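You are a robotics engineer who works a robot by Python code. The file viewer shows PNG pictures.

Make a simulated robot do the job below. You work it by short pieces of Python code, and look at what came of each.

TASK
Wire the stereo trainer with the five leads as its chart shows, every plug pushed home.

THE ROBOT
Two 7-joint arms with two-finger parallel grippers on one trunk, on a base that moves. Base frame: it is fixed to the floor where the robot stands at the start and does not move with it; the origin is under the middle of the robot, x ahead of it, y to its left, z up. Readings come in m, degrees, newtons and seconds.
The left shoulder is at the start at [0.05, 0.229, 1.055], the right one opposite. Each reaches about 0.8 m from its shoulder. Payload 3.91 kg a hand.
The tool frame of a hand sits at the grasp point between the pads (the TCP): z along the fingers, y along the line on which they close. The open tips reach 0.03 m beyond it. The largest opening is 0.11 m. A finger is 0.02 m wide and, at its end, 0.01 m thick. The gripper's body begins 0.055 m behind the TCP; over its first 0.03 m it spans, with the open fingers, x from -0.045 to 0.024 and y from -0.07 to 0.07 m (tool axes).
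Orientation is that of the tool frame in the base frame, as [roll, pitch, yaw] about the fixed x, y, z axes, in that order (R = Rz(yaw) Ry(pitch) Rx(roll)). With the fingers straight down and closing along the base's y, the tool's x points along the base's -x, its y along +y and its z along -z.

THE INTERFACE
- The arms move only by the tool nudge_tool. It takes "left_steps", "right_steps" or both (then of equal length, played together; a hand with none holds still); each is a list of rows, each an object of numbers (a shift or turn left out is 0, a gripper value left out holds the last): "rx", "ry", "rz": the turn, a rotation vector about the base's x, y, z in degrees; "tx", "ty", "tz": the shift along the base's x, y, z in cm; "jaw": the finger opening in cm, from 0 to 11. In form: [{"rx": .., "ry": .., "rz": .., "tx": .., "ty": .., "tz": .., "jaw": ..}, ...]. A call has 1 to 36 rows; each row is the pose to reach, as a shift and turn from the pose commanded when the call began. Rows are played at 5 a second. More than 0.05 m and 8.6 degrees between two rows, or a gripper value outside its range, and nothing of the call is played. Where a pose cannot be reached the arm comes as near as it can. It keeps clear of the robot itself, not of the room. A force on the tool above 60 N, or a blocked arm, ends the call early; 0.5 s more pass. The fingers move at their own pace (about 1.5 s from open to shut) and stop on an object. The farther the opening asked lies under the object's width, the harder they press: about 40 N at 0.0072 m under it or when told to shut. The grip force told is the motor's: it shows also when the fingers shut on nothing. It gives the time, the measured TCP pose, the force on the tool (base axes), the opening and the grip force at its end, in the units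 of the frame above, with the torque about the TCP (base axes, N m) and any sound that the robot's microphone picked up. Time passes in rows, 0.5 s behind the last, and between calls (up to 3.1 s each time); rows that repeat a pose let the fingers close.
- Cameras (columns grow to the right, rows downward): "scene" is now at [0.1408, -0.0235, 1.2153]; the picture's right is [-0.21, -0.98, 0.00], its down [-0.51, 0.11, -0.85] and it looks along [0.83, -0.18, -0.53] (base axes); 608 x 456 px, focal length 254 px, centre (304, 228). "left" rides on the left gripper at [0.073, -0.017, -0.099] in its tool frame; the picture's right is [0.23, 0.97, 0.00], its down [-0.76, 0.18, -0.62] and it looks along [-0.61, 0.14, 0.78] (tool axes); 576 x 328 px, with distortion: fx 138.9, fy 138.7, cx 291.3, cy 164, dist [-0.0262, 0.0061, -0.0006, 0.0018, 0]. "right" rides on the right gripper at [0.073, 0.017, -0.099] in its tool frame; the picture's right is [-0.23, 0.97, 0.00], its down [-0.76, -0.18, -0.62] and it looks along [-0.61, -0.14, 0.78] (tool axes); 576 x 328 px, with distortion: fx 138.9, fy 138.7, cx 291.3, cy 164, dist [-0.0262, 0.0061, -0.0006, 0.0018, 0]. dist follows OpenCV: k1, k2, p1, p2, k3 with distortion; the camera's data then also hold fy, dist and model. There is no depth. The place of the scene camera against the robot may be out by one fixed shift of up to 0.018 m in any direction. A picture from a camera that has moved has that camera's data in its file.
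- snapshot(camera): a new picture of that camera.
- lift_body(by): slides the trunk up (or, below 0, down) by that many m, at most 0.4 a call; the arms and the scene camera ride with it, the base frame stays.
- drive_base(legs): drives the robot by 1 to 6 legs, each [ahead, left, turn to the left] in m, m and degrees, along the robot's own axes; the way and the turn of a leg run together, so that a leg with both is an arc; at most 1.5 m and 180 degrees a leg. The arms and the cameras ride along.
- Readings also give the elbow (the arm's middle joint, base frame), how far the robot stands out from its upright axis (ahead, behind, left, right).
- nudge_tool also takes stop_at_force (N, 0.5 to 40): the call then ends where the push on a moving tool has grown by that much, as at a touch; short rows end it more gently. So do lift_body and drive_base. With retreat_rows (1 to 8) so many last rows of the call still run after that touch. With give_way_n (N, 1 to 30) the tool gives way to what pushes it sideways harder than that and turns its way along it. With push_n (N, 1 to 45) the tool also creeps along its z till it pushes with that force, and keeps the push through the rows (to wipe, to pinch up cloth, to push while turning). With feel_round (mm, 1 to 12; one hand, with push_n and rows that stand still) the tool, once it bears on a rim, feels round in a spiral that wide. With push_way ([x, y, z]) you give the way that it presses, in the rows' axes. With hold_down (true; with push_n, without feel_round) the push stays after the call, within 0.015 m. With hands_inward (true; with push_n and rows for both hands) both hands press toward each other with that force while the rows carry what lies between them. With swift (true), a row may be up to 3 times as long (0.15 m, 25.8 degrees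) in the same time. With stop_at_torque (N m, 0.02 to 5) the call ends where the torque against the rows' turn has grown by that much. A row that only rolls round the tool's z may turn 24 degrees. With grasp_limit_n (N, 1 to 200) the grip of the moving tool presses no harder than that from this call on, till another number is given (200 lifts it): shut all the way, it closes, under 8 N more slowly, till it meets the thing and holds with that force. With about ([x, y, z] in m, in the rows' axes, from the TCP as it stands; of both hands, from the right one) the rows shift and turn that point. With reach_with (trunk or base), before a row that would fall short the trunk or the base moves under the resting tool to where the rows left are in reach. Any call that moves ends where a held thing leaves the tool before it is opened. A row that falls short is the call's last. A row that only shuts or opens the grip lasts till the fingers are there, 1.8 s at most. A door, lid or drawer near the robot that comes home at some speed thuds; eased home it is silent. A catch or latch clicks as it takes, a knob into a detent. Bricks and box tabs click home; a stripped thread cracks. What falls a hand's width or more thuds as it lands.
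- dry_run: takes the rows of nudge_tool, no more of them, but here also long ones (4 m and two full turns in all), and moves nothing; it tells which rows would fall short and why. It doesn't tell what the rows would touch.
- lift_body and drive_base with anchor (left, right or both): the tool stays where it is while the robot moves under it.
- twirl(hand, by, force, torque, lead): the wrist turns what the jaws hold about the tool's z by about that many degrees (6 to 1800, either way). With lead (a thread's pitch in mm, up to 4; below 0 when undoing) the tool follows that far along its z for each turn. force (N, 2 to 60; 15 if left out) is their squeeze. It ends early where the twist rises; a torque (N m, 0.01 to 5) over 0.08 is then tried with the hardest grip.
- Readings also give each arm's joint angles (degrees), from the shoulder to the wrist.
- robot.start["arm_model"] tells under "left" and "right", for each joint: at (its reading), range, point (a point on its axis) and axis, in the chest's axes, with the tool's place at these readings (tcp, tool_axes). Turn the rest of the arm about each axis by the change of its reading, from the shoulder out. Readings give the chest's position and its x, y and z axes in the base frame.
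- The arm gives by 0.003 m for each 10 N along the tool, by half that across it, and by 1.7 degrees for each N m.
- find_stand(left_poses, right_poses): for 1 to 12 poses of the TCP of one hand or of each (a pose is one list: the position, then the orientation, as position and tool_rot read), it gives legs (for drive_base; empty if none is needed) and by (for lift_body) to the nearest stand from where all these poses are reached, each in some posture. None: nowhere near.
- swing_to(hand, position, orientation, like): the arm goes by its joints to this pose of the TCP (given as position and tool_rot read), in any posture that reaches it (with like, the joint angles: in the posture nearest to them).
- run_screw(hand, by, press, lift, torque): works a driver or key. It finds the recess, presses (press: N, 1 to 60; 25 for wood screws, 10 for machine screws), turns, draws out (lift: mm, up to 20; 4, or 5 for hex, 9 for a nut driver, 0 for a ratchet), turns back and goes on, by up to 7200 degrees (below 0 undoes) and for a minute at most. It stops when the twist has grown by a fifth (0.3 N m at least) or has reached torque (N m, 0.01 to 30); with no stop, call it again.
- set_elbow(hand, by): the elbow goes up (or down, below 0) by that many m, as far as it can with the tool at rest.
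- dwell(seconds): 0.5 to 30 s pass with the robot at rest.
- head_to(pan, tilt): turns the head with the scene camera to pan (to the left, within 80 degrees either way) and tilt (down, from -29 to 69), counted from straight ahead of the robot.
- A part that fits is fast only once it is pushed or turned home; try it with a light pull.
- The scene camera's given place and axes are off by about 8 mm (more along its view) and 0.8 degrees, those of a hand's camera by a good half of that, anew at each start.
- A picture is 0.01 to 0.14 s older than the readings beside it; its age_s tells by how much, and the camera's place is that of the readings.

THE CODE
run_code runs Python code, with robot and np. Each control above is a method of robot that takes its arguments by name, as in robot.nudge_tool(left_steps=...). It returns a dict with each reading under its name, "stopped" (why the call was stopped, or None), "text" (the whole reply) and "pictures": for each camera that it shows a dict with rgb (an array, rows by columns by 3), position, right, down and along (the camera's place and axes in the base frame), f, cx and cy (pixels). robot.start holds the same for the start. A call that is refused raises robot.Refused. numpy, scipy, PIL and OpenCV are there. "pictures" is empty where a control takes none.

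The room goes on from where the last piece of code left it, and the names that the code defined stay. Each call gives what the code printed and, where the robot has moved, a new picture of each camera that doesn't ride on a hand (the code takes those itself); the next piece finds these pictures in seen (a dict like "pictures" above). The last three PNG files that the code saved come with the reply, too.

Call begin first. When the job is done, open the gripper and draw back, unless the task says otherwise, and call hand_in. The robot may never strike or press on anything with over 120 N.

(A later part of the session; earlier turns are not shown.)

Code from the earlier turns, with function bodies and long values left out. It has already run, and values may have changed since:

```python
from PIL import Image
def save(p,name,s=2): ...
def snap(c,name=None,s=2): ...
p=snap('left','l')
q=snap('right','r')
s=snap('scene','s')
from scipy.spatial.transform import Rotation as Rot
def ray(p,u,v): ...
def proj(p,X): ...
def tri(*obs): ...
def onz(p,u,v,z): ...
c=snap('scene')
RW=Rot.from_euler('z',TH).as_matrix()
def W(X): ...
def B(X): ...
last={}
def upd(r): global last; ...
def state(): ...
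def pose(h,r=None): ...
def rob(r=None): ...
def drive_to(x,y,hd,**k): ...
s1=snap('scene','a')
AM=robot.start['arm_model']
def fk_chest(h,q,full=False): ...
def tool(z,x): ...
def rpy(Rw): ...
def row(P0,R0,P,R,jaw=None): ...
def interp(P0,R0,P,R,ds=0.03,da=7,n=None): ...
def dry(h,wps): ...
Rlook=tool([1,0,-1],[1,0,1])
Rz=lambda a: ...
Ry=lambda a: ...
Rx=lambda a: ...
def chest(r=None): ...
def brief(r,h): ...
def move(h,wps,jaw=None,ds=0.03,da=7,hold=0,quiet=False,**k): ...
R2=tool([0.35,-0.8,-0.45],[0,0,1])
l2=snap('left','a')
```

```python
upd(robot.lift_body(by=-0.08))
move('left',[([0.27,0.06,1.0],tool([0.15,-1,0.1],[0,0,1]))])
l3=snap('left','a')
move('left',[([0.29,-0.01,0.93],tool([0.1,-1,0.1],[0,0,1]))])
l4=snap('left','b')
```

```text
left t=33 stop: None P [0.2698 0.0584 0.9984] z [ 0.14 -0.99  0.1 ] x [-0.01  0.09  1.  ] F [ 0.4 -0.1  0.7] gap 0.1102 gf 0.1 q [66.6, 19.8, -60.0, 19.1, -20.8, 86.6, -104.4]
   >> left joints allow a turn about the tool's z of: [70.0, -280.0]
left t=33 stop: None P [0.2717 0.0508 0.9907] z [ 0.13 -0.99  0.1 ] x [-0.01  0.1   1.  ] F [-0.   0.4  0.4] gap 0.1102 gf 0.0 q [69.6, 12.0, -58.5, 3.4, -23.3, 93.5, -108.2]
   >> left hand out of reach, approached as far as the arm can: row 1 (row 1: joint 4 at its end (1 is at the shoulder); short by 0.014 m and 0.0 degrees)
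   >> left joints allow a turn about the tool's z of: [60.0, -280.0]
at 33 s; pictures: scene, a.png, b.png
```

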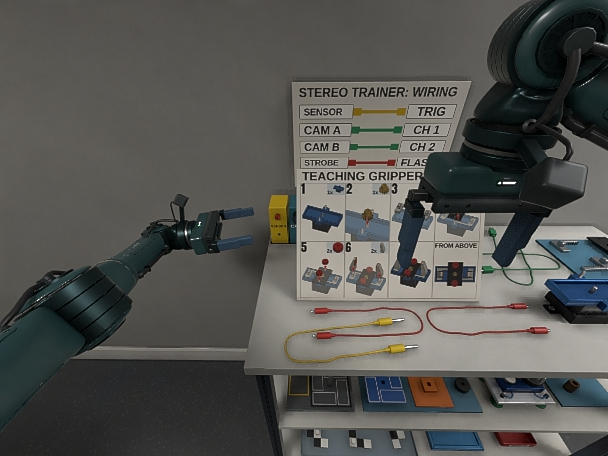

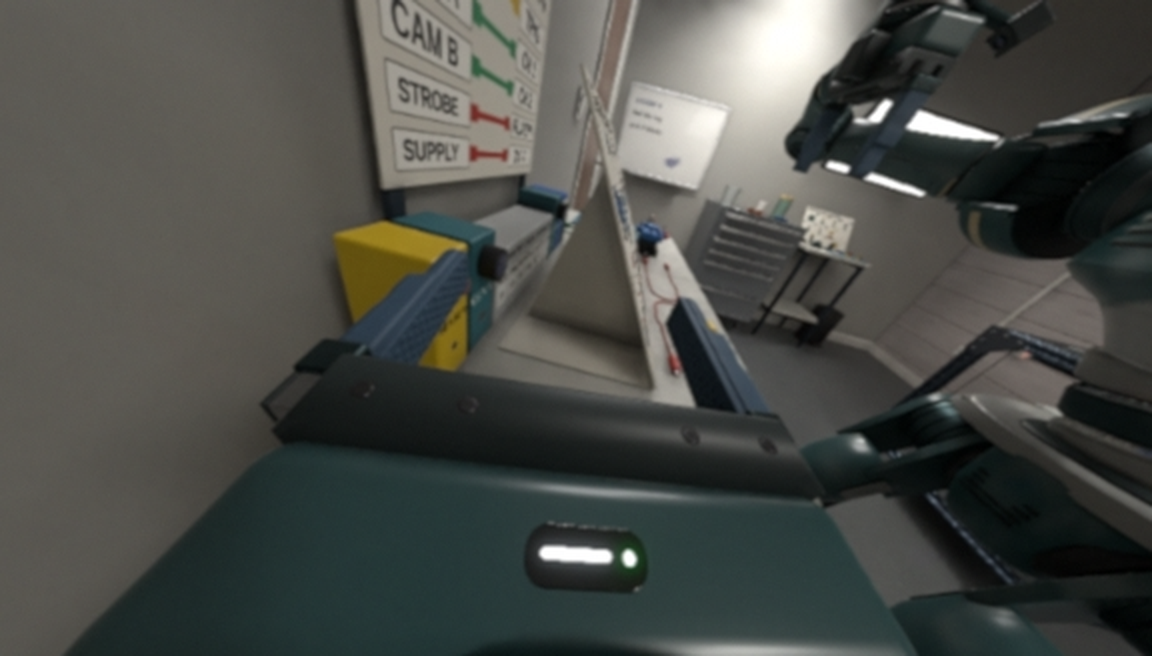

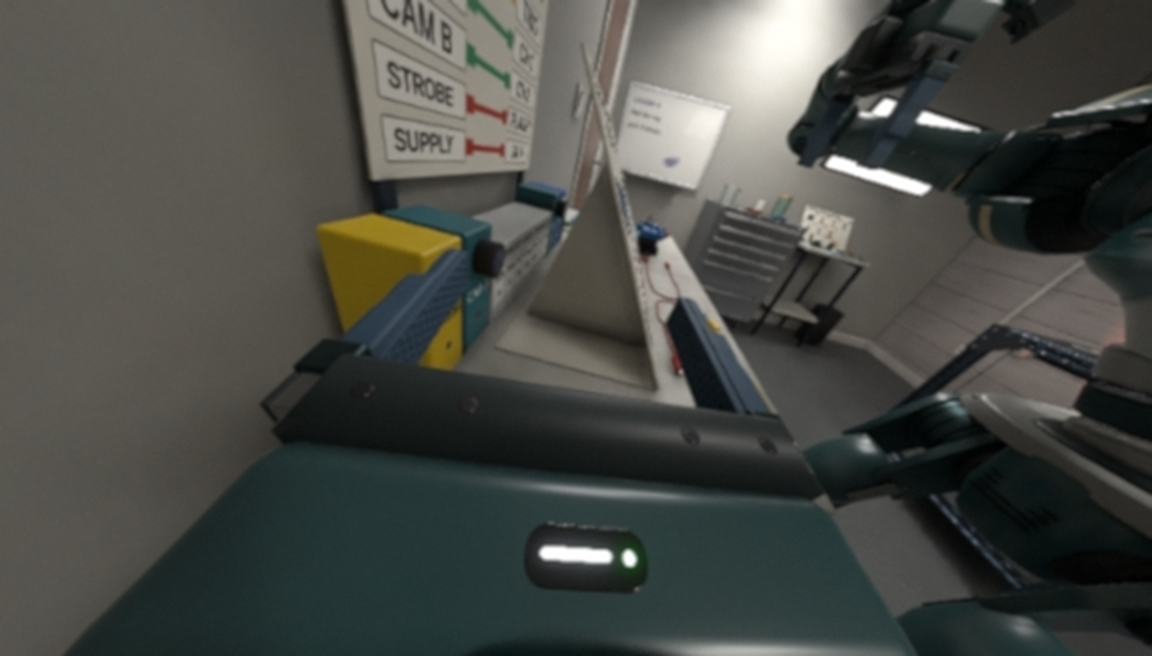

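```python
ZT=0.843
def wz(p,u,v,z=ZT): return W(onz(p,u,v,z))
def onplane(p,u,v,P,n):
    o,d=ray(p,u,v);o=W(o);d=RW.T@d;n=np.array(n,float)
    return o+d*((np.array(P)-o)@n)/(d@n)
def wtri(*o):
    X,e=tri(*o);return W(X),e
for n,a in [('foot back',(497,346)),('foot front',(656,388)),('gusset back',(529,314)),('gusset front',(642,345)),('camA base',(466,347)),('camA base r',(488,323))]:
    print(n,wz(l4,a[0]/2,a[1]/2))
print(W(l4['position']))
def crop(p,box,name,s=6):
    im=Image.fromarray(p['rgb']).crop(box);im=im.resize((im.width*s,im.height*s),Image.BICUBIC);im.save(name+'.png')
crop(l4,(200,10,380,210),'a',5)
crop(l2,(230,100,410,210),'b',6)
```

```text
foot back [ 0.3592 -0.0981  0.843 ]
foot front [ 0.1642 -0.0959  0.843 ]
gusset back [ 0.3453 -0.1859  0.843 ]
gusset front [ 0.1756 -0.1814  0.843 ]
camA base [ 0.3896 -0.0826  0.843 ]
camA base r [ 0.387  -0.1386  0.843 ]
[0.2738 0.1574 1.0552]
at 33 s; pictures: a.png, b.png
```

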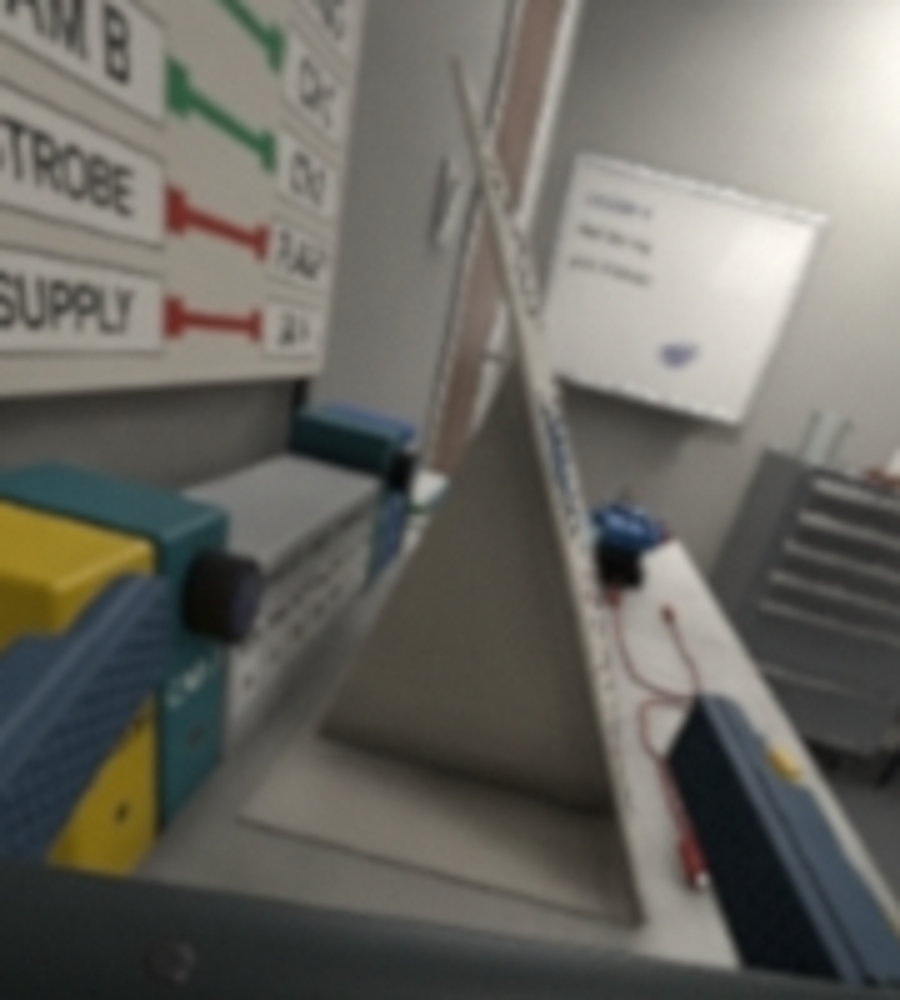

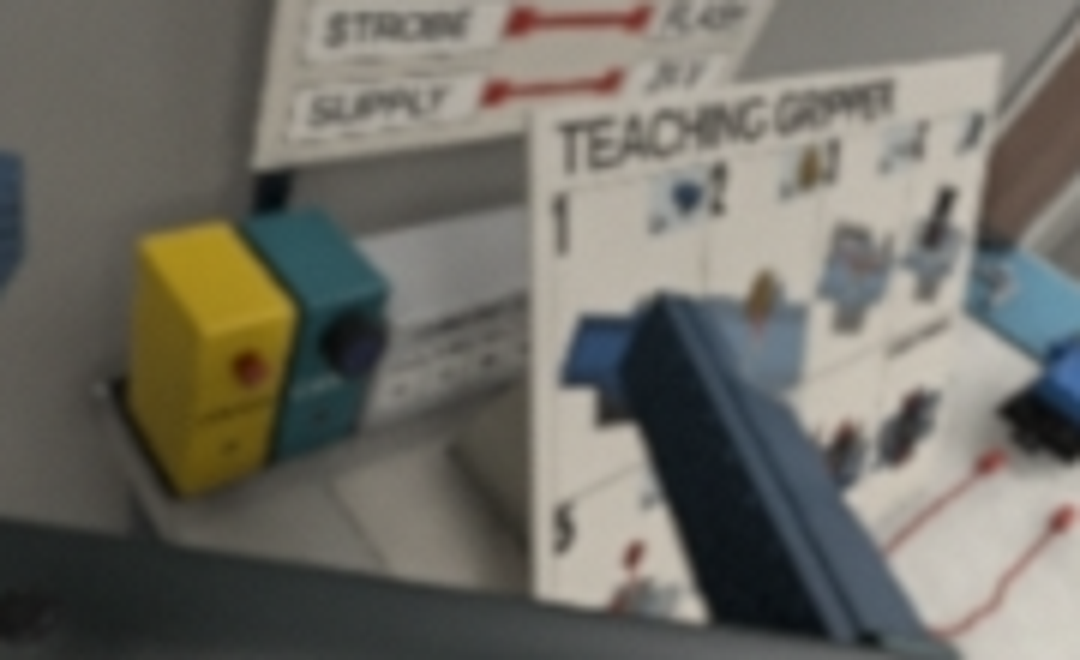

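```python
move('left',[([0.1,0.12,1.0],tool([0.7,-0.7,-0.3],[0,0,1])),([0.0,0.12,0.95],tool([1,0,-0.5],[0,0,1]))])
upd(robot.lift_body(by=0.1))
robot.head_to(pan=75,tilt=25); sb=snap('scene','a')
robot.head_to(pan=-75,tilt=25); sc=snap('scene','b')
robot.head_to(pan=-20,tilt=40); sd=snap('scene','c')
```

```text
left t=37 stop: None P [0.031  0.1206 0.9655] z [ 0.89 -0.21 -0.4 ] x [ 0.4  -0.08  0.91] F [ 0.4 -0.   0. ] gap 0.1102 gf 0.1 q [87.5, 76.7, -124.7, 143.9, -16.2, -55.0, -80.4]
   >> left hand out of reach, approached as far as the arm can: row 13 (row 13: joint 4 at its end (1 is at the shoulder); short by 0.019 m and 7.0 degrees)
   >> left joints allow a turn about the tool's z of: [100.0, -260.0]
at 45 s; pictures: scene, a.png, b.png, c.png
```

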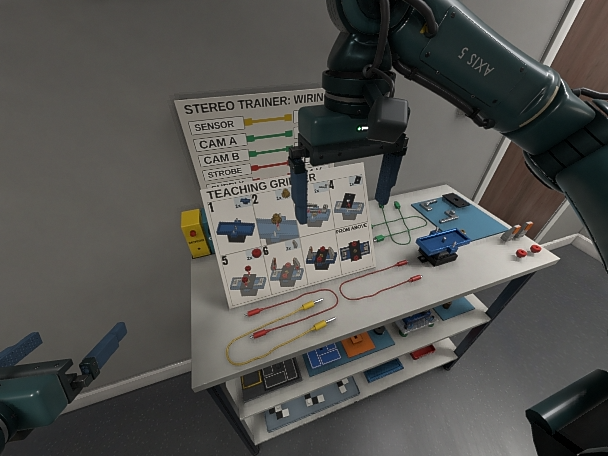

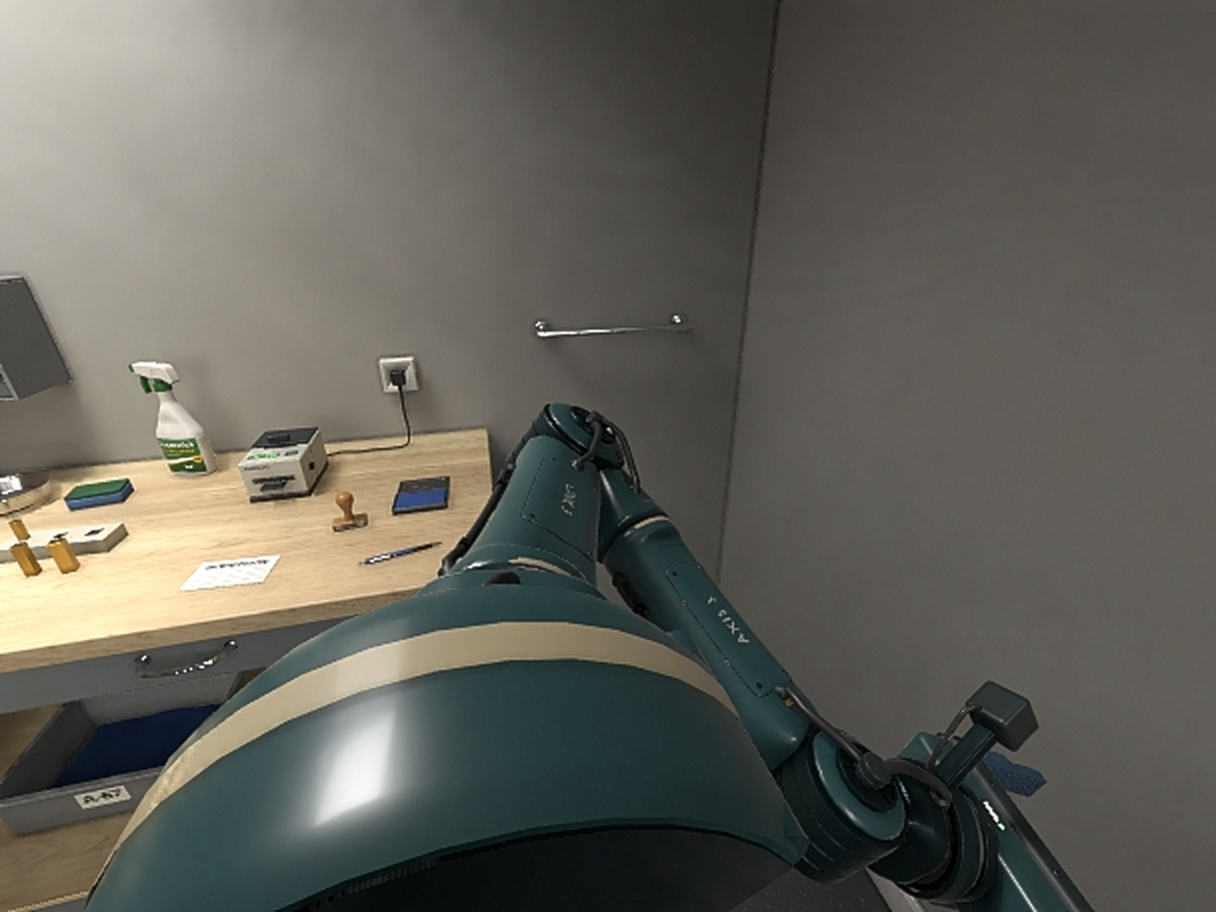

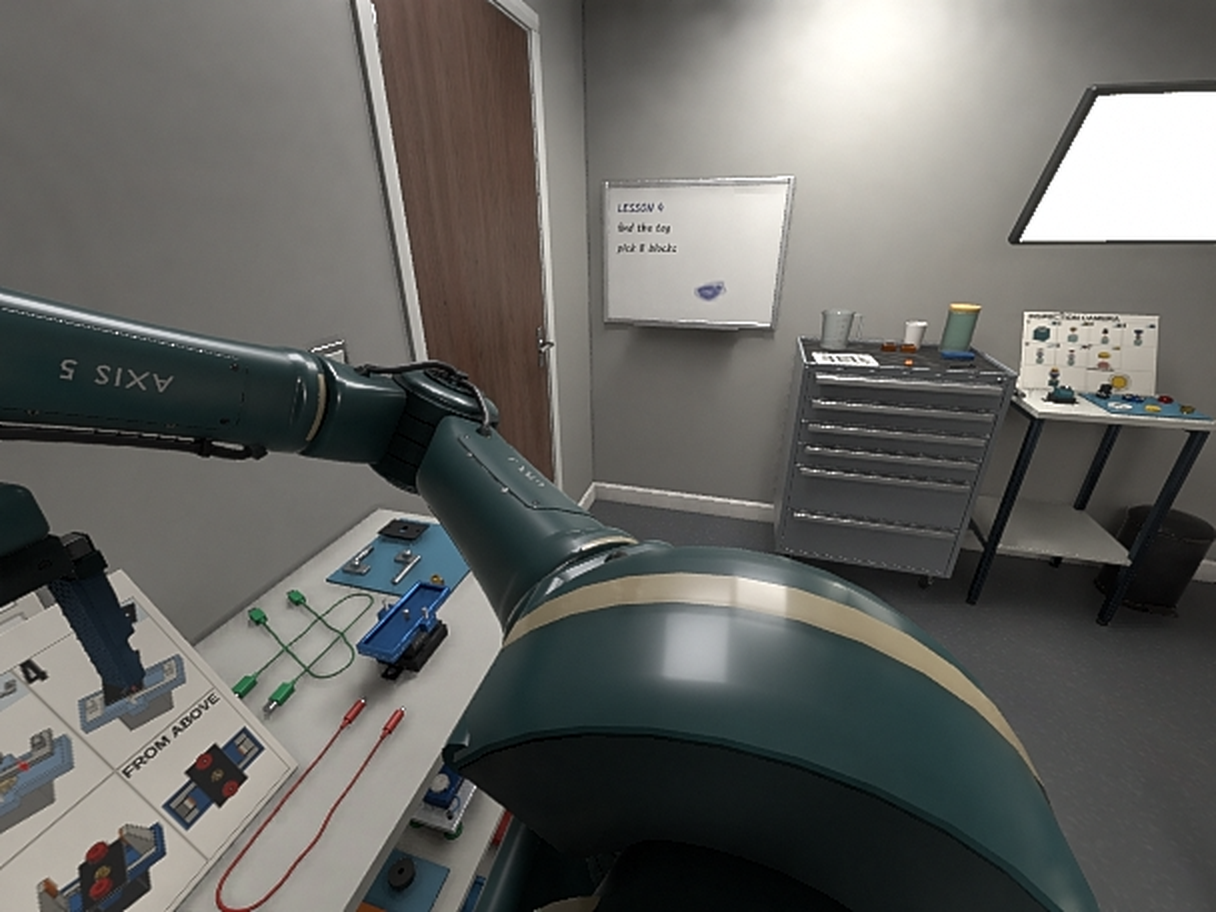

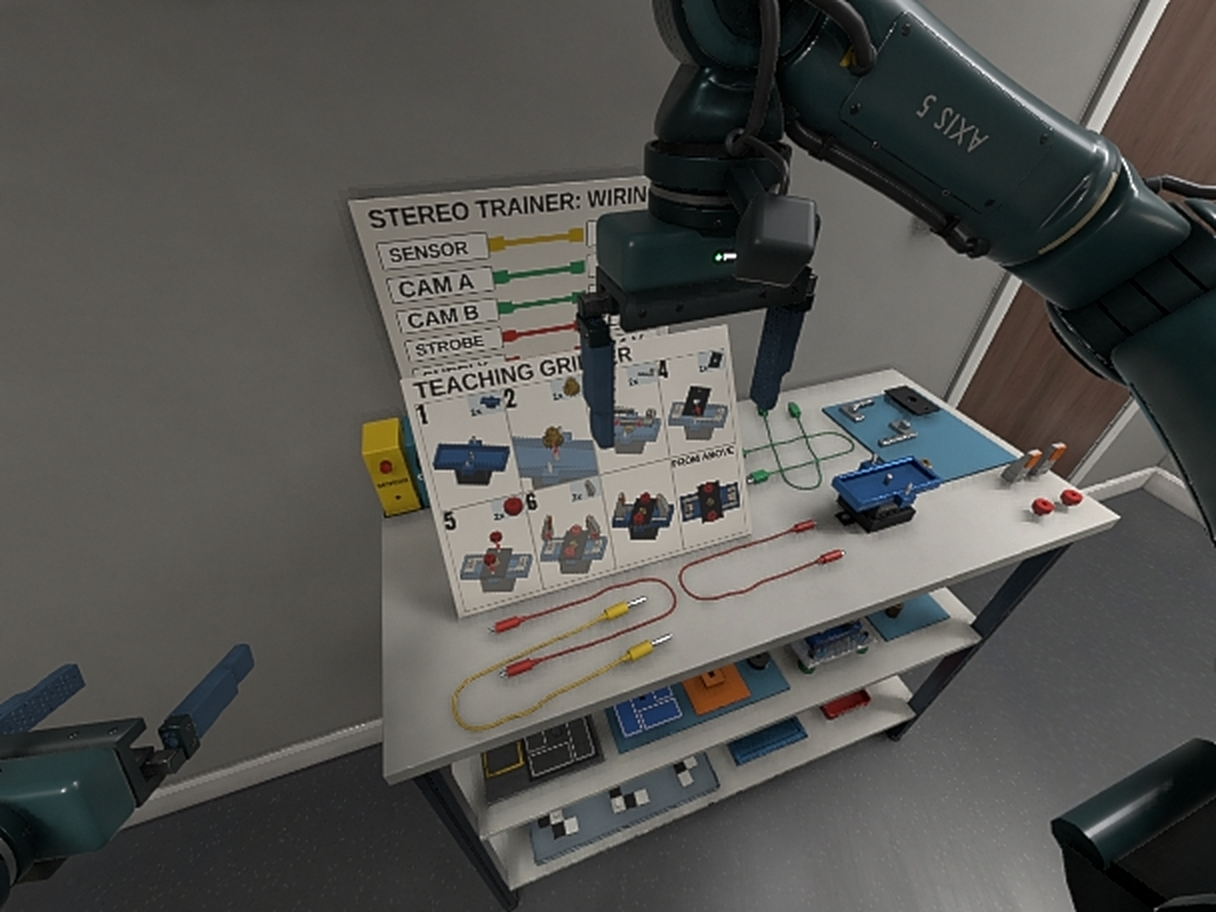

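```python
from scipy.optimize import least_squares
print('TL',wtri((s,266,115),(c,256.5,164),(s1,227.5,187),(sd,200.5,189)))
print('TR',wtri((s1,386,188),(sd,363.5,162.3)))
print('BL',wtri((s1,229,297),(sd,229.5,308.3),(c,244,254),(s,249.5,217)))
print('BR',wtri((s1,383,299),(sd,375.3,268.5),(c,373,282.5),(s,398.5,247)))
print('chart TL',wtri((s,282.5,52.5),(c,268.5,102.5),(sd,174.5,100)))
print('table FL',wtri((s,189,240.5),(c,192.5,281.5),(s1,173,352),(sd,192,388.5)))
def ik(h,P,R,cp,cR,q0=None,n=12,seed=0):
    m=AM[h];lo,hi=np.array(m['range']).T
    Pc=cR.T@(np.array(P)-cp);Rc=cR.T@R
    rng=np.random.default_rng(seed);out=[]
    mid=(lo+hi)/2;half=(hi-lo)/2
    def f(q,w):
        a,b=fk_chest(h,q)
        return np.r_[(a-Pc)*100,Rot.from_matrix(b@Rc.T).as_rotvec()*20,w*((q-mid)/half)**3]
    for i in range(n):
        qi=np.array(q0,float) if (i==0 and q0 is not None) else rng.uniform(lo,hi)
        r=least_squares(f,np.clip(qi,lo+.1,hi-.1),bounds=(lo,hi),args=(0.15,),max_nfev=60)
        if np.linalg.norm(r.fun[:6])<0.15 and not any(np.abs(r.x-o[0]).max()<10 for o in out):
            pts=fk_chest(h,r.x,True)[2]
            out.append((r.x.round(0),round(float(np.minimum(r.x-lo,hi-r.x).min())),(cp+cR@pts[3]).round(2)))
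    return sorted(out,key=lambda o:-o[1])
zb=np.array([-0.47,0,-0.883])
for h in ['left','right']:
  for sx in [1,-1]:
    Rg=tool(zb,[0,sx,0])
    for st in [(-0.33,-0.3,0),(-0.33,-0.5,0),(-0.33,-0.1,0)]:
        print(h,sx,st,ik(h,[0.285,-0.30,1.085],Rg,np.array([st[0],st[1],1.27]),Rz(st[2]),n=6))
```

```text
TL (array([ 0.3063, -0.0879,  1.108 ]), [0.0032, 0.0028, 0.0016, 0.0034])
TR (array([ 0.3107, -0.5111,  1.1061]), [0.0004, 0.0004])
BL (array([ 0.1595, -0.0854,  0.8455]), [0.0002, 0.003, 0.0027, 0.0006])
BR (array([ 0.1563, -0.5091,  0.8454]), [0.0022, 0.0044, 0.0027, 0.002])
chart TL (array([ 0.4547, -0.0764,  1.2637]), [0.0009, 0.0004, 0.0009])
table FL (array([0.0091, 0.0097, 0.8331]), [0.001, 0.0017, 0.0006, 0.0013])
left 1 (-0.33, -0.3, 0) []
left 1 (-0.33, -0.5, 0) []
left 1 (-0.33, -0.1, 0) []
left -1 (-0.33, -0.3, 0) []
left -1 (-0.33, -0.5, 0) []
left -1 (-0.33, -0.1, 0) []
right 1 (-0.33, -0.3, 0) []
right 1 (-0.33, -0.5, 0) []
right 1 (-0.33, -0.1, 0) []
right -1 (-0.33, -0.3, 0) []
right -1 (-0.33, -0.5, 0) []
right -1 (-0.33, -0.1, 0) []
at 45 s; pictures: none, as the robot has not moved
```

```python
drive_to(-0.62,-0.10,0)
P,R=pose('left');print(P)
dry('left',[([-0.15,0.1,1.0],tool([0,0,-1],[1,0,0]))])
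move('left',[([-0.15,0.1,1.0],tool([0,0,-1],[1,0,0]))])
lb=snap('left','a')
upd(robot.head_to(pan=0,tilt=69)); snap('scene','b')
print(last['stands out'])
```

```text
drive None (array([-0.6191, -0.1005]), np.float64(-0.20000000000000284))
[-0.2154  0.1247  1.0667]
every row is in reach
left t=50 stop: None P [-0.1506  0.0991  1.0005] z [-0. -0. -1.] x [ 1.  0. -0.] F [ 0.2  0.1 -0.3] gap 0.1102 gf 0.0 q [99.0, 41.3, -116.5, 99.2, 93.9, -68.9, -124.0]
   >> left joints allow a turn about the tool's z of: [40.0, -300.0]
[0.568, 0.295, 0.492, 0.499]
at 52 s; pictures: scene, a.png, b.png
```

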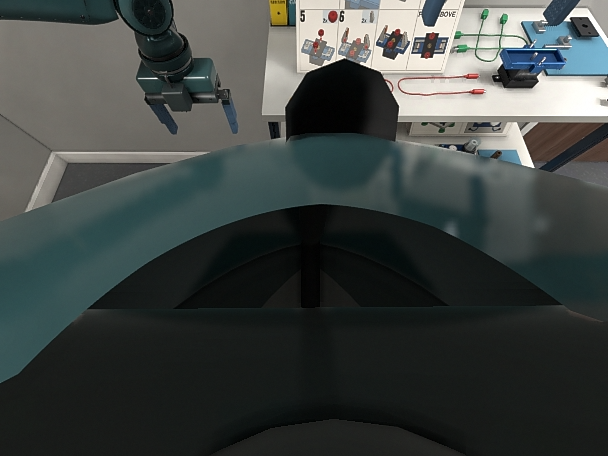

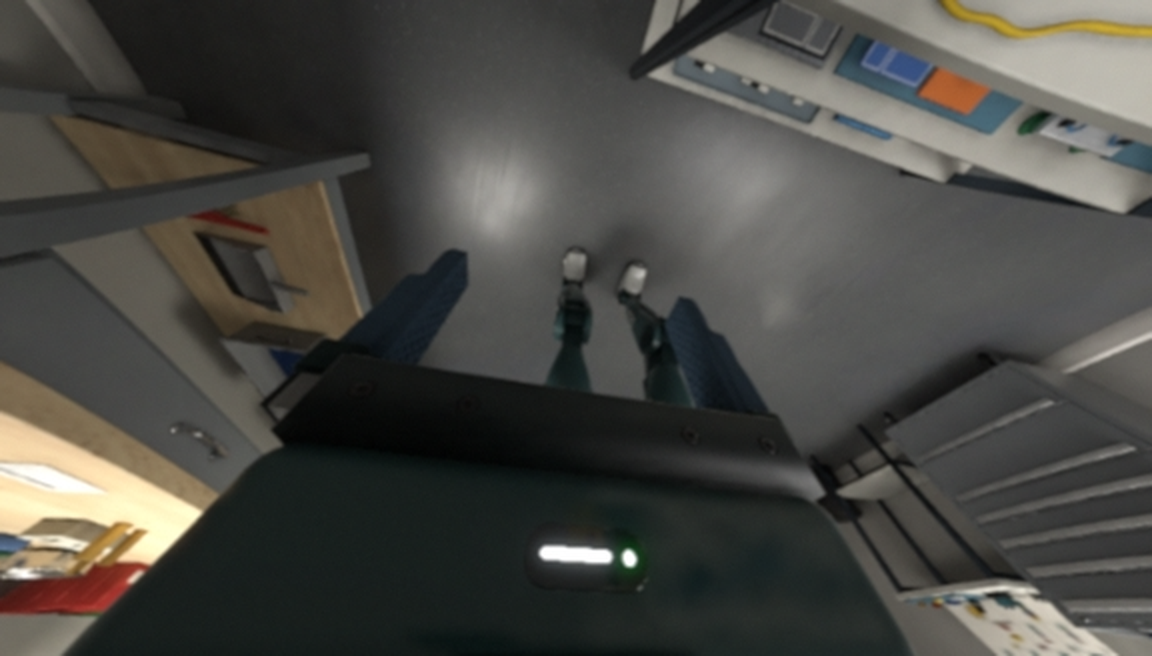

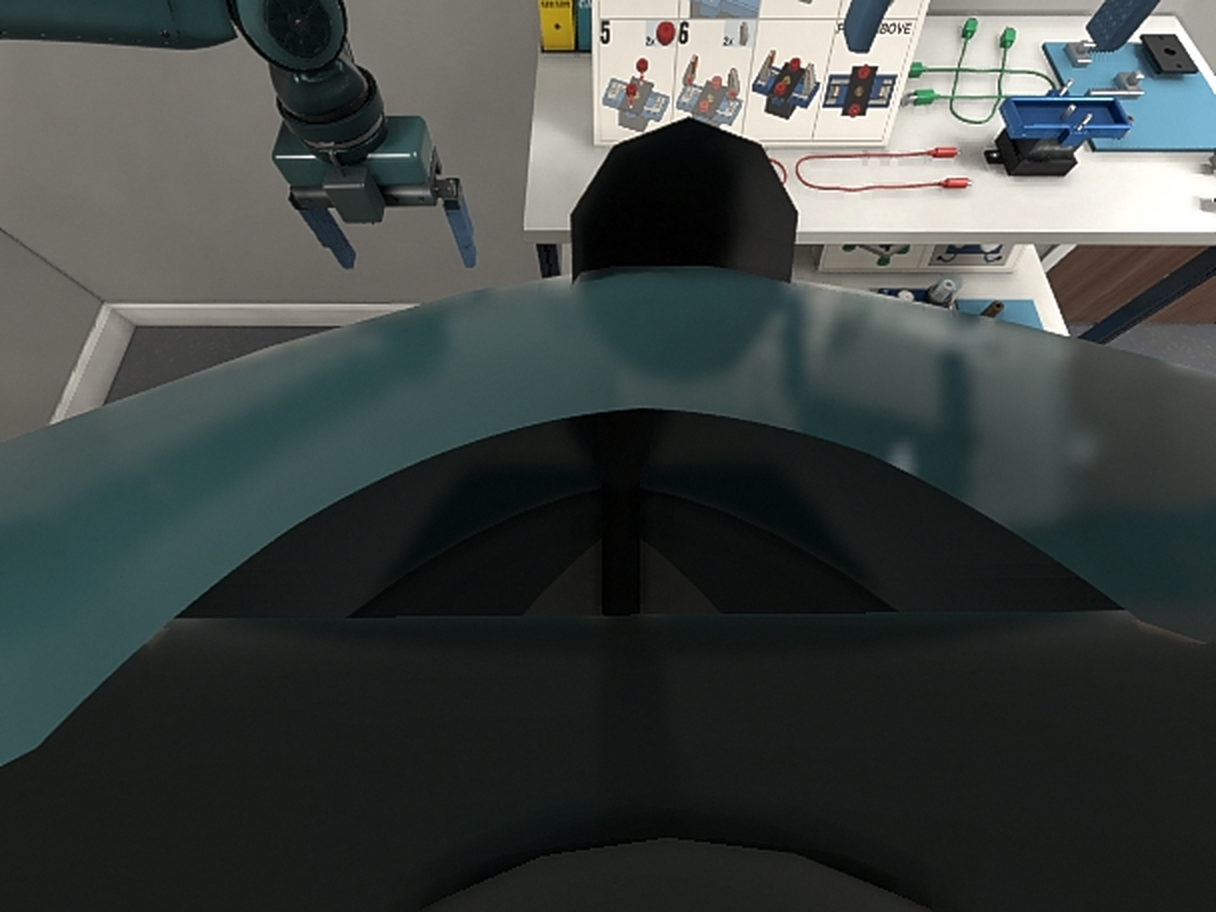

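```python
print(wz(lb,288,124,0.03),wz(lb,319,131,0.03),wz(lb,318,39,0.0),wz(lb,184,80,0.0))
move('left',[([-0.2,0.2,0.85],tool([0,-0.2,-1],[1,0.8,0]))])
lb2=snap('left','a')
robot.head_to(pan=75,tilt=25)
r=upd(robot.drive_base(legs=[[0,0,0.1]]))
sb2=snap('scene','b')
```

```text
[-0.5155  0.0414  0.03  ] [-0.5149 -0.2217  0.03  ] [ 0.0305 -0.0177  0.    ] [-0.3803  0.814   0.    ]
left t=53 stop: None P [-0.1999  0.2002  0.8479] z [ 0.   -0.2  -0.98] x [ 0.79  0.6  -0.12] F [ 0.4 -0.1  0.8] gap 0.1102 gf 0.0 q [81.8, 56.7, -122.7, 93.8, 93.5, -44.0, -108.6]
   >> left joints allow a turn about the tool's z of: [60.0, -280.0]
at 56 s; pictures: scene, a.png, b.png
```

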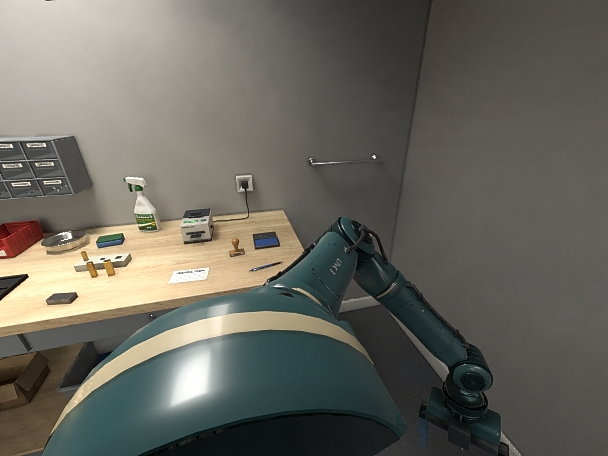

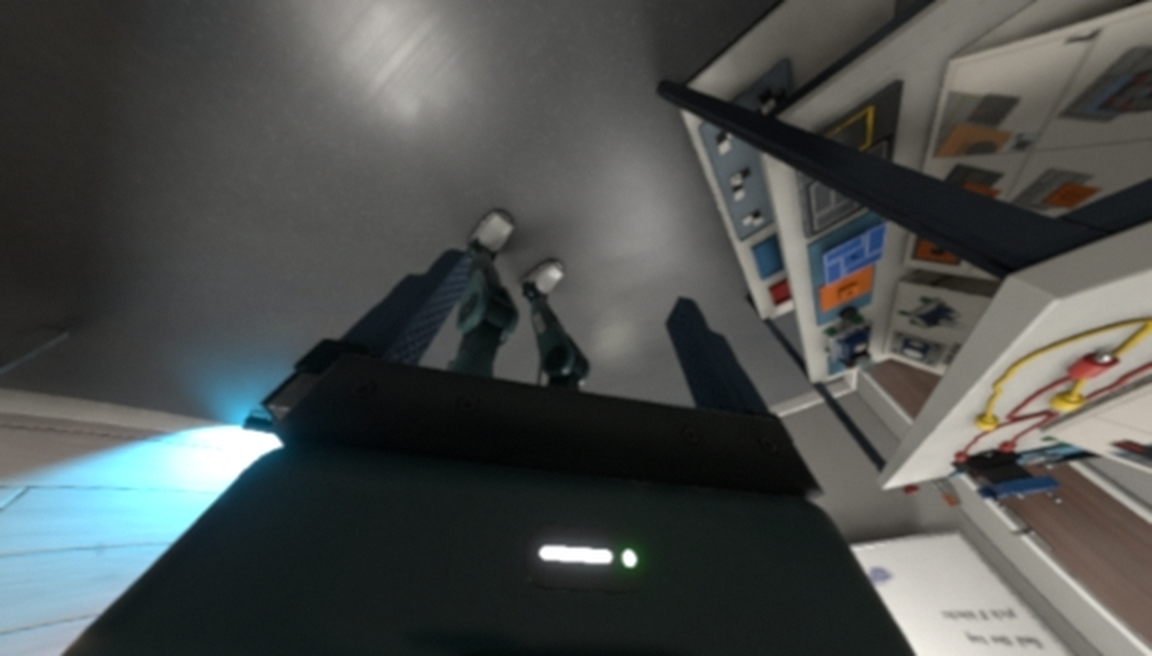

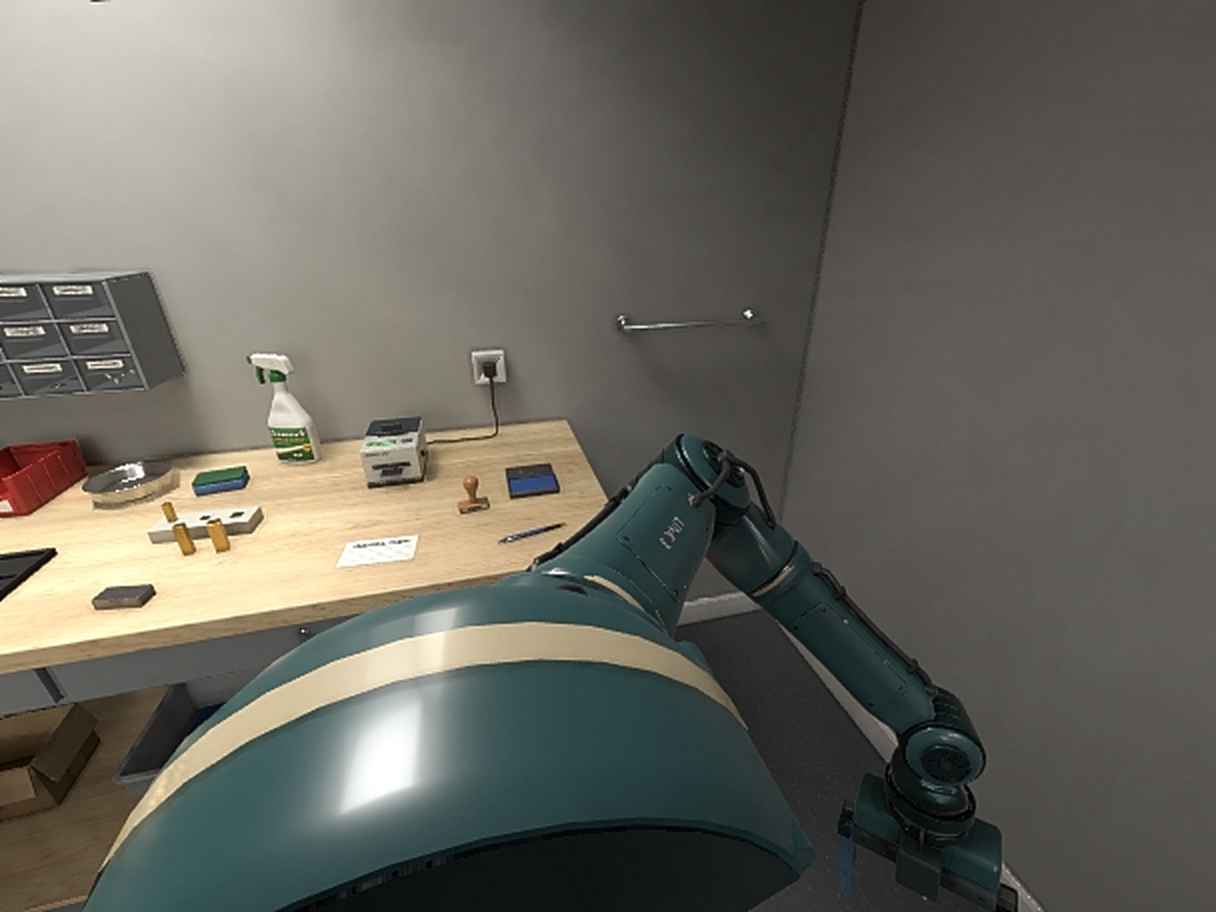

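```python
print(wtri((sb,243,214.5),(sb2,283.5,209.8)),wtri((sb,90.5,294.5),(sb2,168.5,284)),wtri((sb,140,277.5),(sb2,209,267.7)))
zb_=0.88
for n,a in [('block r',(155,596)),('block l',(95,610)),('brass r',(226,553)),('brass l',(186,556)),('bar r',(262,520)),('paper fl',(337,568)),('paper fr',(414,559)),('paper bl',(347,543)),('front',(0,655)),('front2',(520,572)),('printer fl',(368,490)),('stamp',(460,514)),('pen',(500,542)),('sponge',(248,488)),('spray',(297,464))]:
    print(n,wz(sb2,a[0]/2,a[1]/2,zb_))
for h in ['left','right']:
  for sx in [1,-1]:
    Rg=tool(zb,[0,sx,0])
    for st in ([(-0.22,-0.45,0),(-0.25,-0.35,-30),(-0.25,-0.2,-45)] if h=='left' else [(-0.22,-0.15,0),(-0.25,-0.25,30),(-0.25,-0.4,45)]):
        print(h,sx,st,ik(h,[0.293,-0.30,1.085],Rg,np.array([st[0],st[1],1.27]),Rz(st[2]),n=6))
```

```text
(array([-0.3045,  1.4067,  0.8979]), [0.0014, 0.0014]) (array([-0.8249,  0.8362,  0.8864]), [0.0009, 0.0009]) (array([-0.6934,  0.8957,  0.8905]), [0.0007, 0.0007])
block r [-1.1     0.8422  0.88  ]
block l [-1.1744  0.8284  0.88  ]
brass r [-1.0345  0.9465  0.88  ]
brass l [-1.1015  0.9553  0.88  ]
bar r [-1.0081  1.0568  0.88  ]
paper fl [-0.8276  0.8441  0.88  ]
paper fr [-0.6983  0.836   0.88  ]
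paper bl [-0.8249  0.9225  0.88  ]
front [-1.2475  0.7538  0.88  ]
front2 [-0.517  0.748  0.88 ]
printer fl [-0.8177  1.1364  0.88  ]
stamp [-0.6166  0.9743  0.88  ]
pen [-0.5438  0.8493  0.88  ]
sponge [-1.0844  1.219   0.88  ]
spray [-1.0104  1.329   0.88  ]
left 1 (-0.22, -0.45, 0) [(array([  99.,   17., -114.,   56.,  -54.,  101.,  124.]), 14, array([ 0.13, -0.15,  1.31]))]
left 1 (-0.25, -0.35, -30) [(array([ 102.,   53., -112.,   81.,  -58.,   96.,  144.]), 19, array([ 0.2 , -0.07,  1.3 ])), (array([-57., 139.,  30.,  81., -36.,  82., 131.]), 8, array([ 0.19, -0.11,  1.39])), (array([ 112.,  -16.,  129.,   81., -129.,  -91., -108.]), 7, array([ 0.12, -0.38,  1.37]))]
left 1 (-0.25, -0.2, -45) [(array([ 102.,   56., -111.,   81.,  -56.,   91.,  156.]), 16, array([ 0.25, -0.03,  1.3 ])), (array([ 112.,  -14.,  128.,   81., -123.,  -92.,  -97.]), 9, array([ 0.11, -0.32,  1.37])), (array([-56., 138.,  27.,  81., -30.,  77., 141.]), 9, array([ 0.23, -0.08,  1.39]))]
left -1 (-0.22, -0.45, 0) [(array([  98.,   17., -112.,   56.,  -56.,  102.,  -55.]), 13, array([ 0.13, -0.15,  1.31]))]
left -1 (-0.25, -0.35, -30) [(array([  99.,   54., -106.,   81.,  -61.,   98.,  -35.]), 17, array([ 0.2 , -0.07,  1.29])), (array([ 116.,  -13.,  135.,   81.,   46.,   87., -105.]), 10, array([ 0.12, -0.37,  1.39])), (array([-60., 136.,  37.,  81., 140., -84., 134.]), 6, array([ 0.19, -0.1 ,  1.37])), (array([ 112.,  -17.,  127.,   81., -128.,  -92.,   71.]), 6, array([ 0.12, -0.38,  1.37]))]
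left -1 (-0.25, -0.2, -45) [(array([  95.,   57., -101.,   81.,  -60.,   94.,  -22.]), 21, array([ 0.25, -0.03,  1.28])), (array([115., -11., 134.,  81.,  52.,  89., -94.]), 12, array([ 0.11, -0.31,  1.39])), (array([ 112.,  -14.,  128.,   81., -123.,  -92.,   83.]), 9, array([ 0.11, -0.32,  1.37])), (array([-59., 134.,  35.,  81., 143., -80., 145.]), 7, array([ 0.24, -0.06,  1.37]))]
right 1 (-0.22, -0.15, 0) [(array([  98.,   17., -112.,   56.,  -56.,  102.,  -55.]), 13, array([ 0.13, -0.45,  1.31]))]
right 1 (-0.25, -0.25, 30) [(array([  99.,   54., -106.,   81.,  -61.,   98.,  -35.]), 17, array([ 0.2 , -0.53,  1.29])), (array([ 116.,  -13.,  135.,   81.,   46.,   87., -105.]), 10, array([ 0.12, -0.23,  1.39])), (array([-60., 136.,  37.,  81., 140., -84., 134.]), 6, array([ 0.19, -0.5 ,  1.37])), (array([ 112.,  -17.,  127.,   81., -128.,  -92.,   71.]), 6, array([ 0.12, -0.22,  1.37]))]
right 1 (-0.25, -0.4, 45) [(array([  95.,   57., -101.,   81.,  -60.,   94.,  -22.]), 21, array([ 0.25, -0.57,  1.28])), (array([115., -11., 134.,  81.,  52.,  89., -94.]), 12, array([ 0.11, -0.29,  1.39])), (array([ 112.,  -14.,  128.,   81., -123.,  -92.,   83.]), 9, array([ 0.11, -0.28,  1.37])), (array([-59., 134.,  36.,  81., 143., -80., 145.]), 7, array([ 0.24, -0.54,  1.37]))]
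right -1 (-0.22, -0.15, 0) [(array([  99.,   17., -114.,   56.,  -54.,  101.,  124.]), 14, array([ 0.13, -0.45,  1.31]))]
right -1 (-0.25, -0.25, 30) [(array([ 102.,   53., -112.,   81.,  -58.,   96.,  144.]), 19, array([ 0.2 , -0.53,  1.3 ])), (array([-57., 139.,  30.,  81., -36.,  82., 131.]), 8, array([ 0.19, -0.49,  1.39])), (array([ 112.,  -16.,  129.,   81., -129.,  -91., -108.]), 7, array([ 0.12, -0.22,  1.37]))]
right -1 (-0.25, -0.4, 45) [(array([ 102.,   56., -111.,   81.,  -56.,   91.,  156.]), 16, array([ 0.25, -0.57,  1.3 ])), (array([ 112.,  -14.,  128.,   81., -123.,  -92.,  -97.]), 9, array([ 0.11, -0.28,  1.37])), (array([-56., 138.,  27.,  81., -30.,  77., 141.]), 9, array([ 0.23, -0.52,  1.39]))]
at 56 s; pictures: none, as the robot has not moved
```

```python
robot.head_to(pan=20,tilt=30)
db=np.array([-0.497,0,-0.868])
Rg=tool(np.cos(np.radians(22))*db+np.sin(np.radians(22))*np.array([0,-1,0]),[0,-1,0])
Pg=np.array([0.3095,-0.2985,1.107])+0.018*db
ST=(-0.28,-0.33,-25)
state();cp,cR=chest();print(cp,rob())
for P in [Pg,Pg+[0,0,0.1],Pg+[-0.1,0,0.1],Pg+[-0.2,0,0.12]]:
    print(ik('left',P,Rg,np.array([ST[0],ST[1],cp[2]]),Rz(ST[2]),q0=[99,54,-106,81,-61,98,-35],n=1))
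# same pose relative to the present chest
Pp=Pg+[-0.12,0,0.11]
Prel=Rz(ST[2]).T@(Pp-[ST[0],ST[1],cp[2]]);Rrel=Rz(ST[2]).T@Rg
print(cp+cR@Prel)
def swing(h,P,R,like=None):
    k=dict(hand=h,position=[float(v) for v in B(P)],orientation=[float(v) for v in rpy(R)])
    if like is not None:k['like']=[float(v) for v in like]
    r=upd(robot.swing_to(**k));brief(r,h);return r
move('left',[([-0.2,0.2,1.15],None)])
```

```text
[-0.6164 -0.0996  1.2661] (array([-0.6186, -0.1004]), np.float64(-0.10000000000000142))
[(array([ 91.,  48., -96.,  66., -51.,  91., -43.]), 24, array([ 0.15, -0.04,  1.27]))]
[(array([ 105.,   47., -101.,   64.,  -45.,   99.,  -38.]), 16, array([ 0.15, -0.04,  1.32]))]
[(array([102.,  60., -92.,  95., -47.,  91., -21.]), 24, array([0.12, 0.02, 1.3 ]))]
[(array([101.,  67., -83., 118., -46.,  86.,  -5.]), 26, array([0.1 , 0.05, 1.29]))]
[-0.2117  0.1224  1.2014]
left t=61 stop: None P [-0.2011  0.2002  1.149 ] z [-0.   -0.2  -0.98] x [ 0.79  0.6  -0.12] F [ 0.8 -0.5  0.2] gap 0.1102 gf 0.0 q [115.2, 68.7, -107.9, 108.5, 109.3, -85.5, -103.4]
   >> left joints allow a turn about the tool's z of: [70.0, -280.0]
at 61 s; pictures: scene
```

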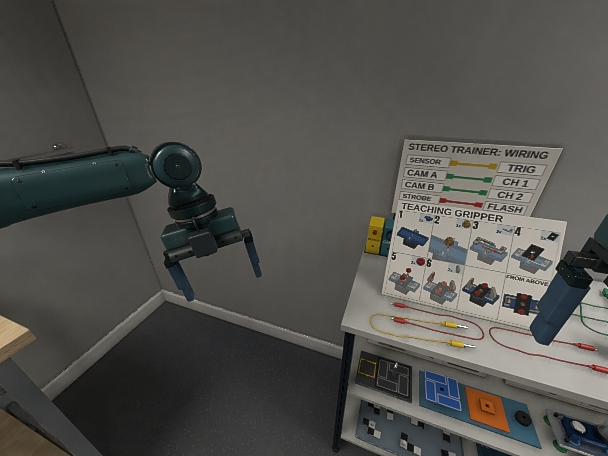

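```python
swing('left',cp+cR@Prel,cR@Rrel,like=[102,61,-91,99,-47,90,-19])
drive_to(-0.40,-0.33,-25)
robot.head_to(pan=25,tilt=30)
drive_to(-0.29,-0.33,-25,stop_at_force=15)
brief(last,'left');print(last['stands out'])
la=snap('left','a');sa=snap('scene','b')
```

```text
left t=65 stop: None P [-0.2133  0.1216  1.2021] z [-0.26 -0.53 -0.81] x [ 0.56 -0.76  0.33] F [ 0.2 -0.2  0.2] gap 0.1102 gf 0.0 q [101.9, 61.7, -88.8, 99.6, -47.2, 90.8, -16.7]
drive None (array([-0.4005, -0.3259]), np.float64(-24.5))
drive None (array([-0.2924, -0.327 ]), np.float64(-24.6))
left t=73 stop: None P [ 0.1714 -0.2945  1.2016] z [-0.45 -0.38 -0.81] x [ 0.19 -0.92  0.33] F [0.1 0.6 0. ] gap 0.1102 gf 0.0 q [101.9, 61.7, -88.8, 99.6, -47.2, 90.8, -16.8]
[0.514, 0.295, 0.555, 0.499]
at 73 s; pictures: scene, a.png, b.png
```

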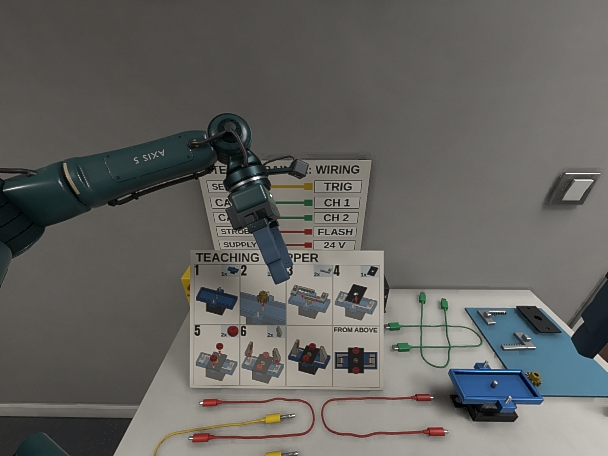

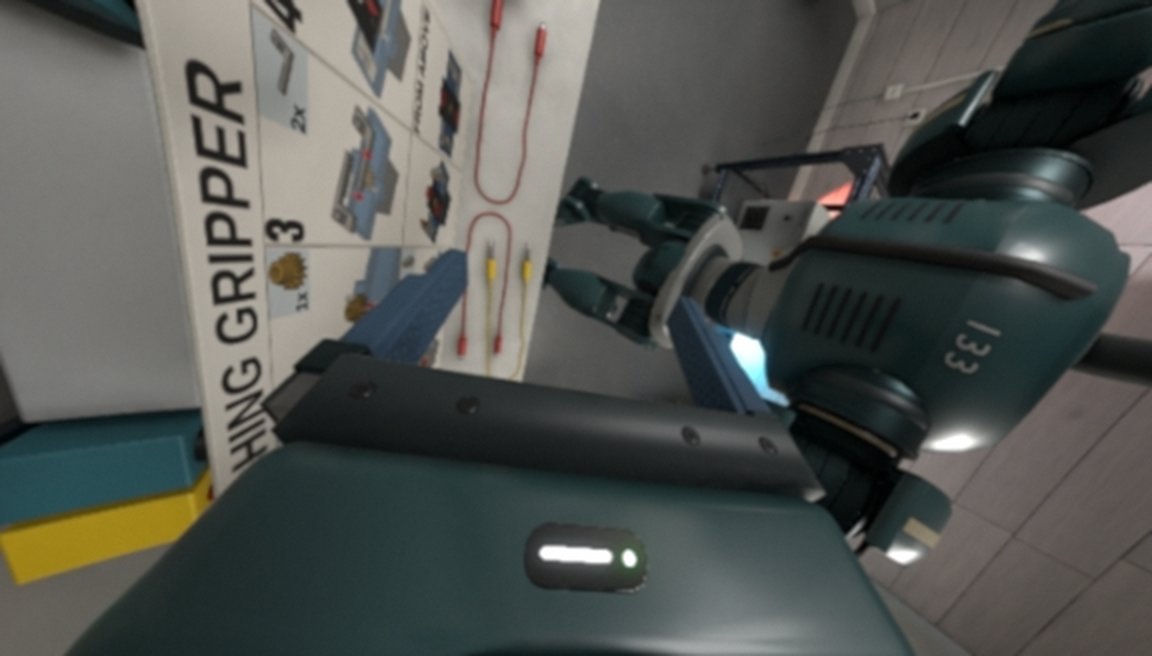

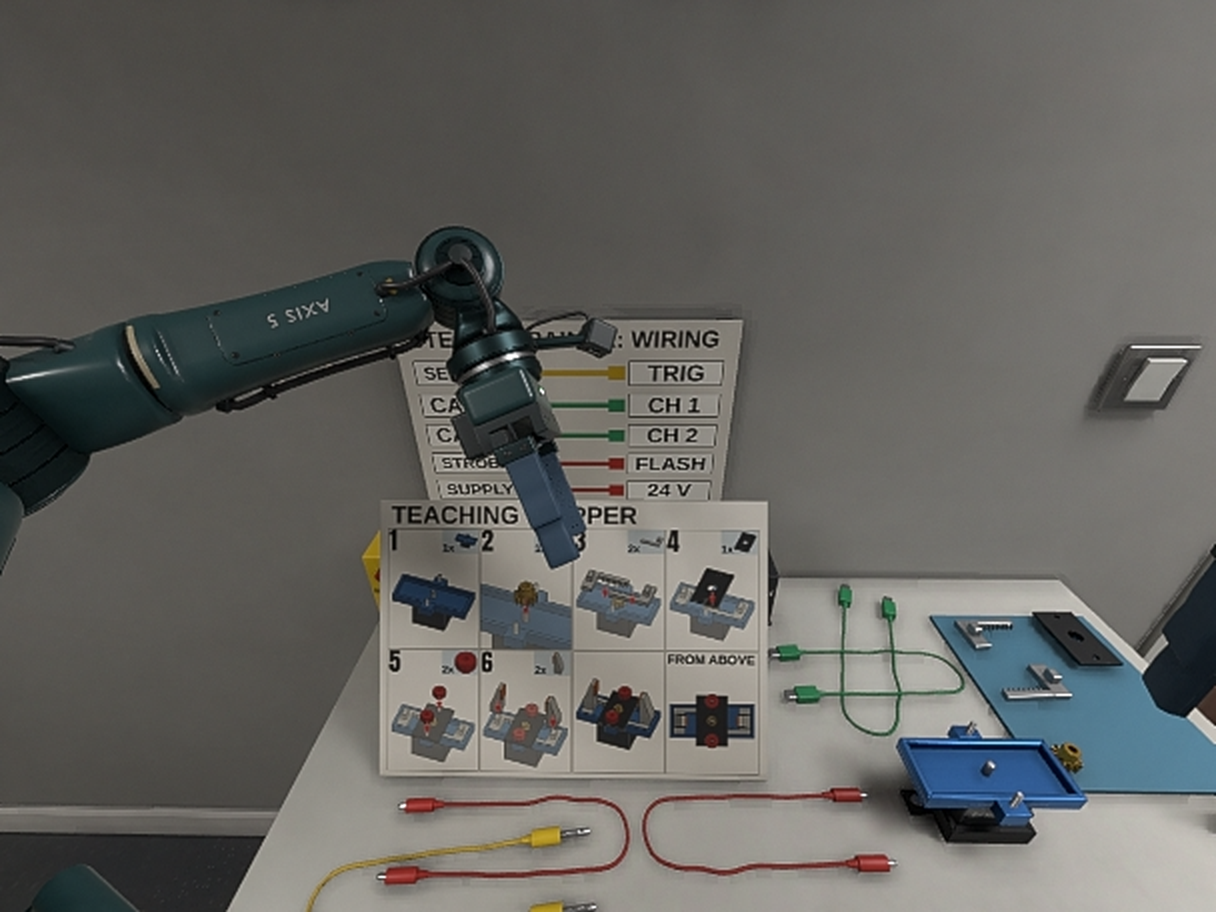

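```python
print(wz(la,83,65,1.107),wz(la,103,200,1.107), wz(sa,190.3,250.7,1.107), wz(sa,384,250.7,1.107))
move('left',[(Pg+[-0.03,0,0.105],Rg)],stop_at_force=8)
lb=snap('left','a');sb=snap('scene','b')
```

```text
[ 0.312  -0.3338  1.107 ] [ 0.3138 -0.2162  1.107 ] [ 0.3057 -0.0895  1.107 ] [ 0.3078 -0.5122  1.107 ]
left t=78 stop: None P [ 0.2686 -0.2986  1.1962] z [-0.46 -0.38 -0.8 ] x [ 0.19 -0.93  0.33] F [-0.2  0.7 -0.7] gap 0.1102 gf 0.2 q [99.0, 49.4, -88.5, 70.8, -50.2, 100.4, -31.0]
   >> left joints allow a turn about the tool's z of: [150.0, -220.0]
at 78 s; pictures: scene, a.png, b.png
```

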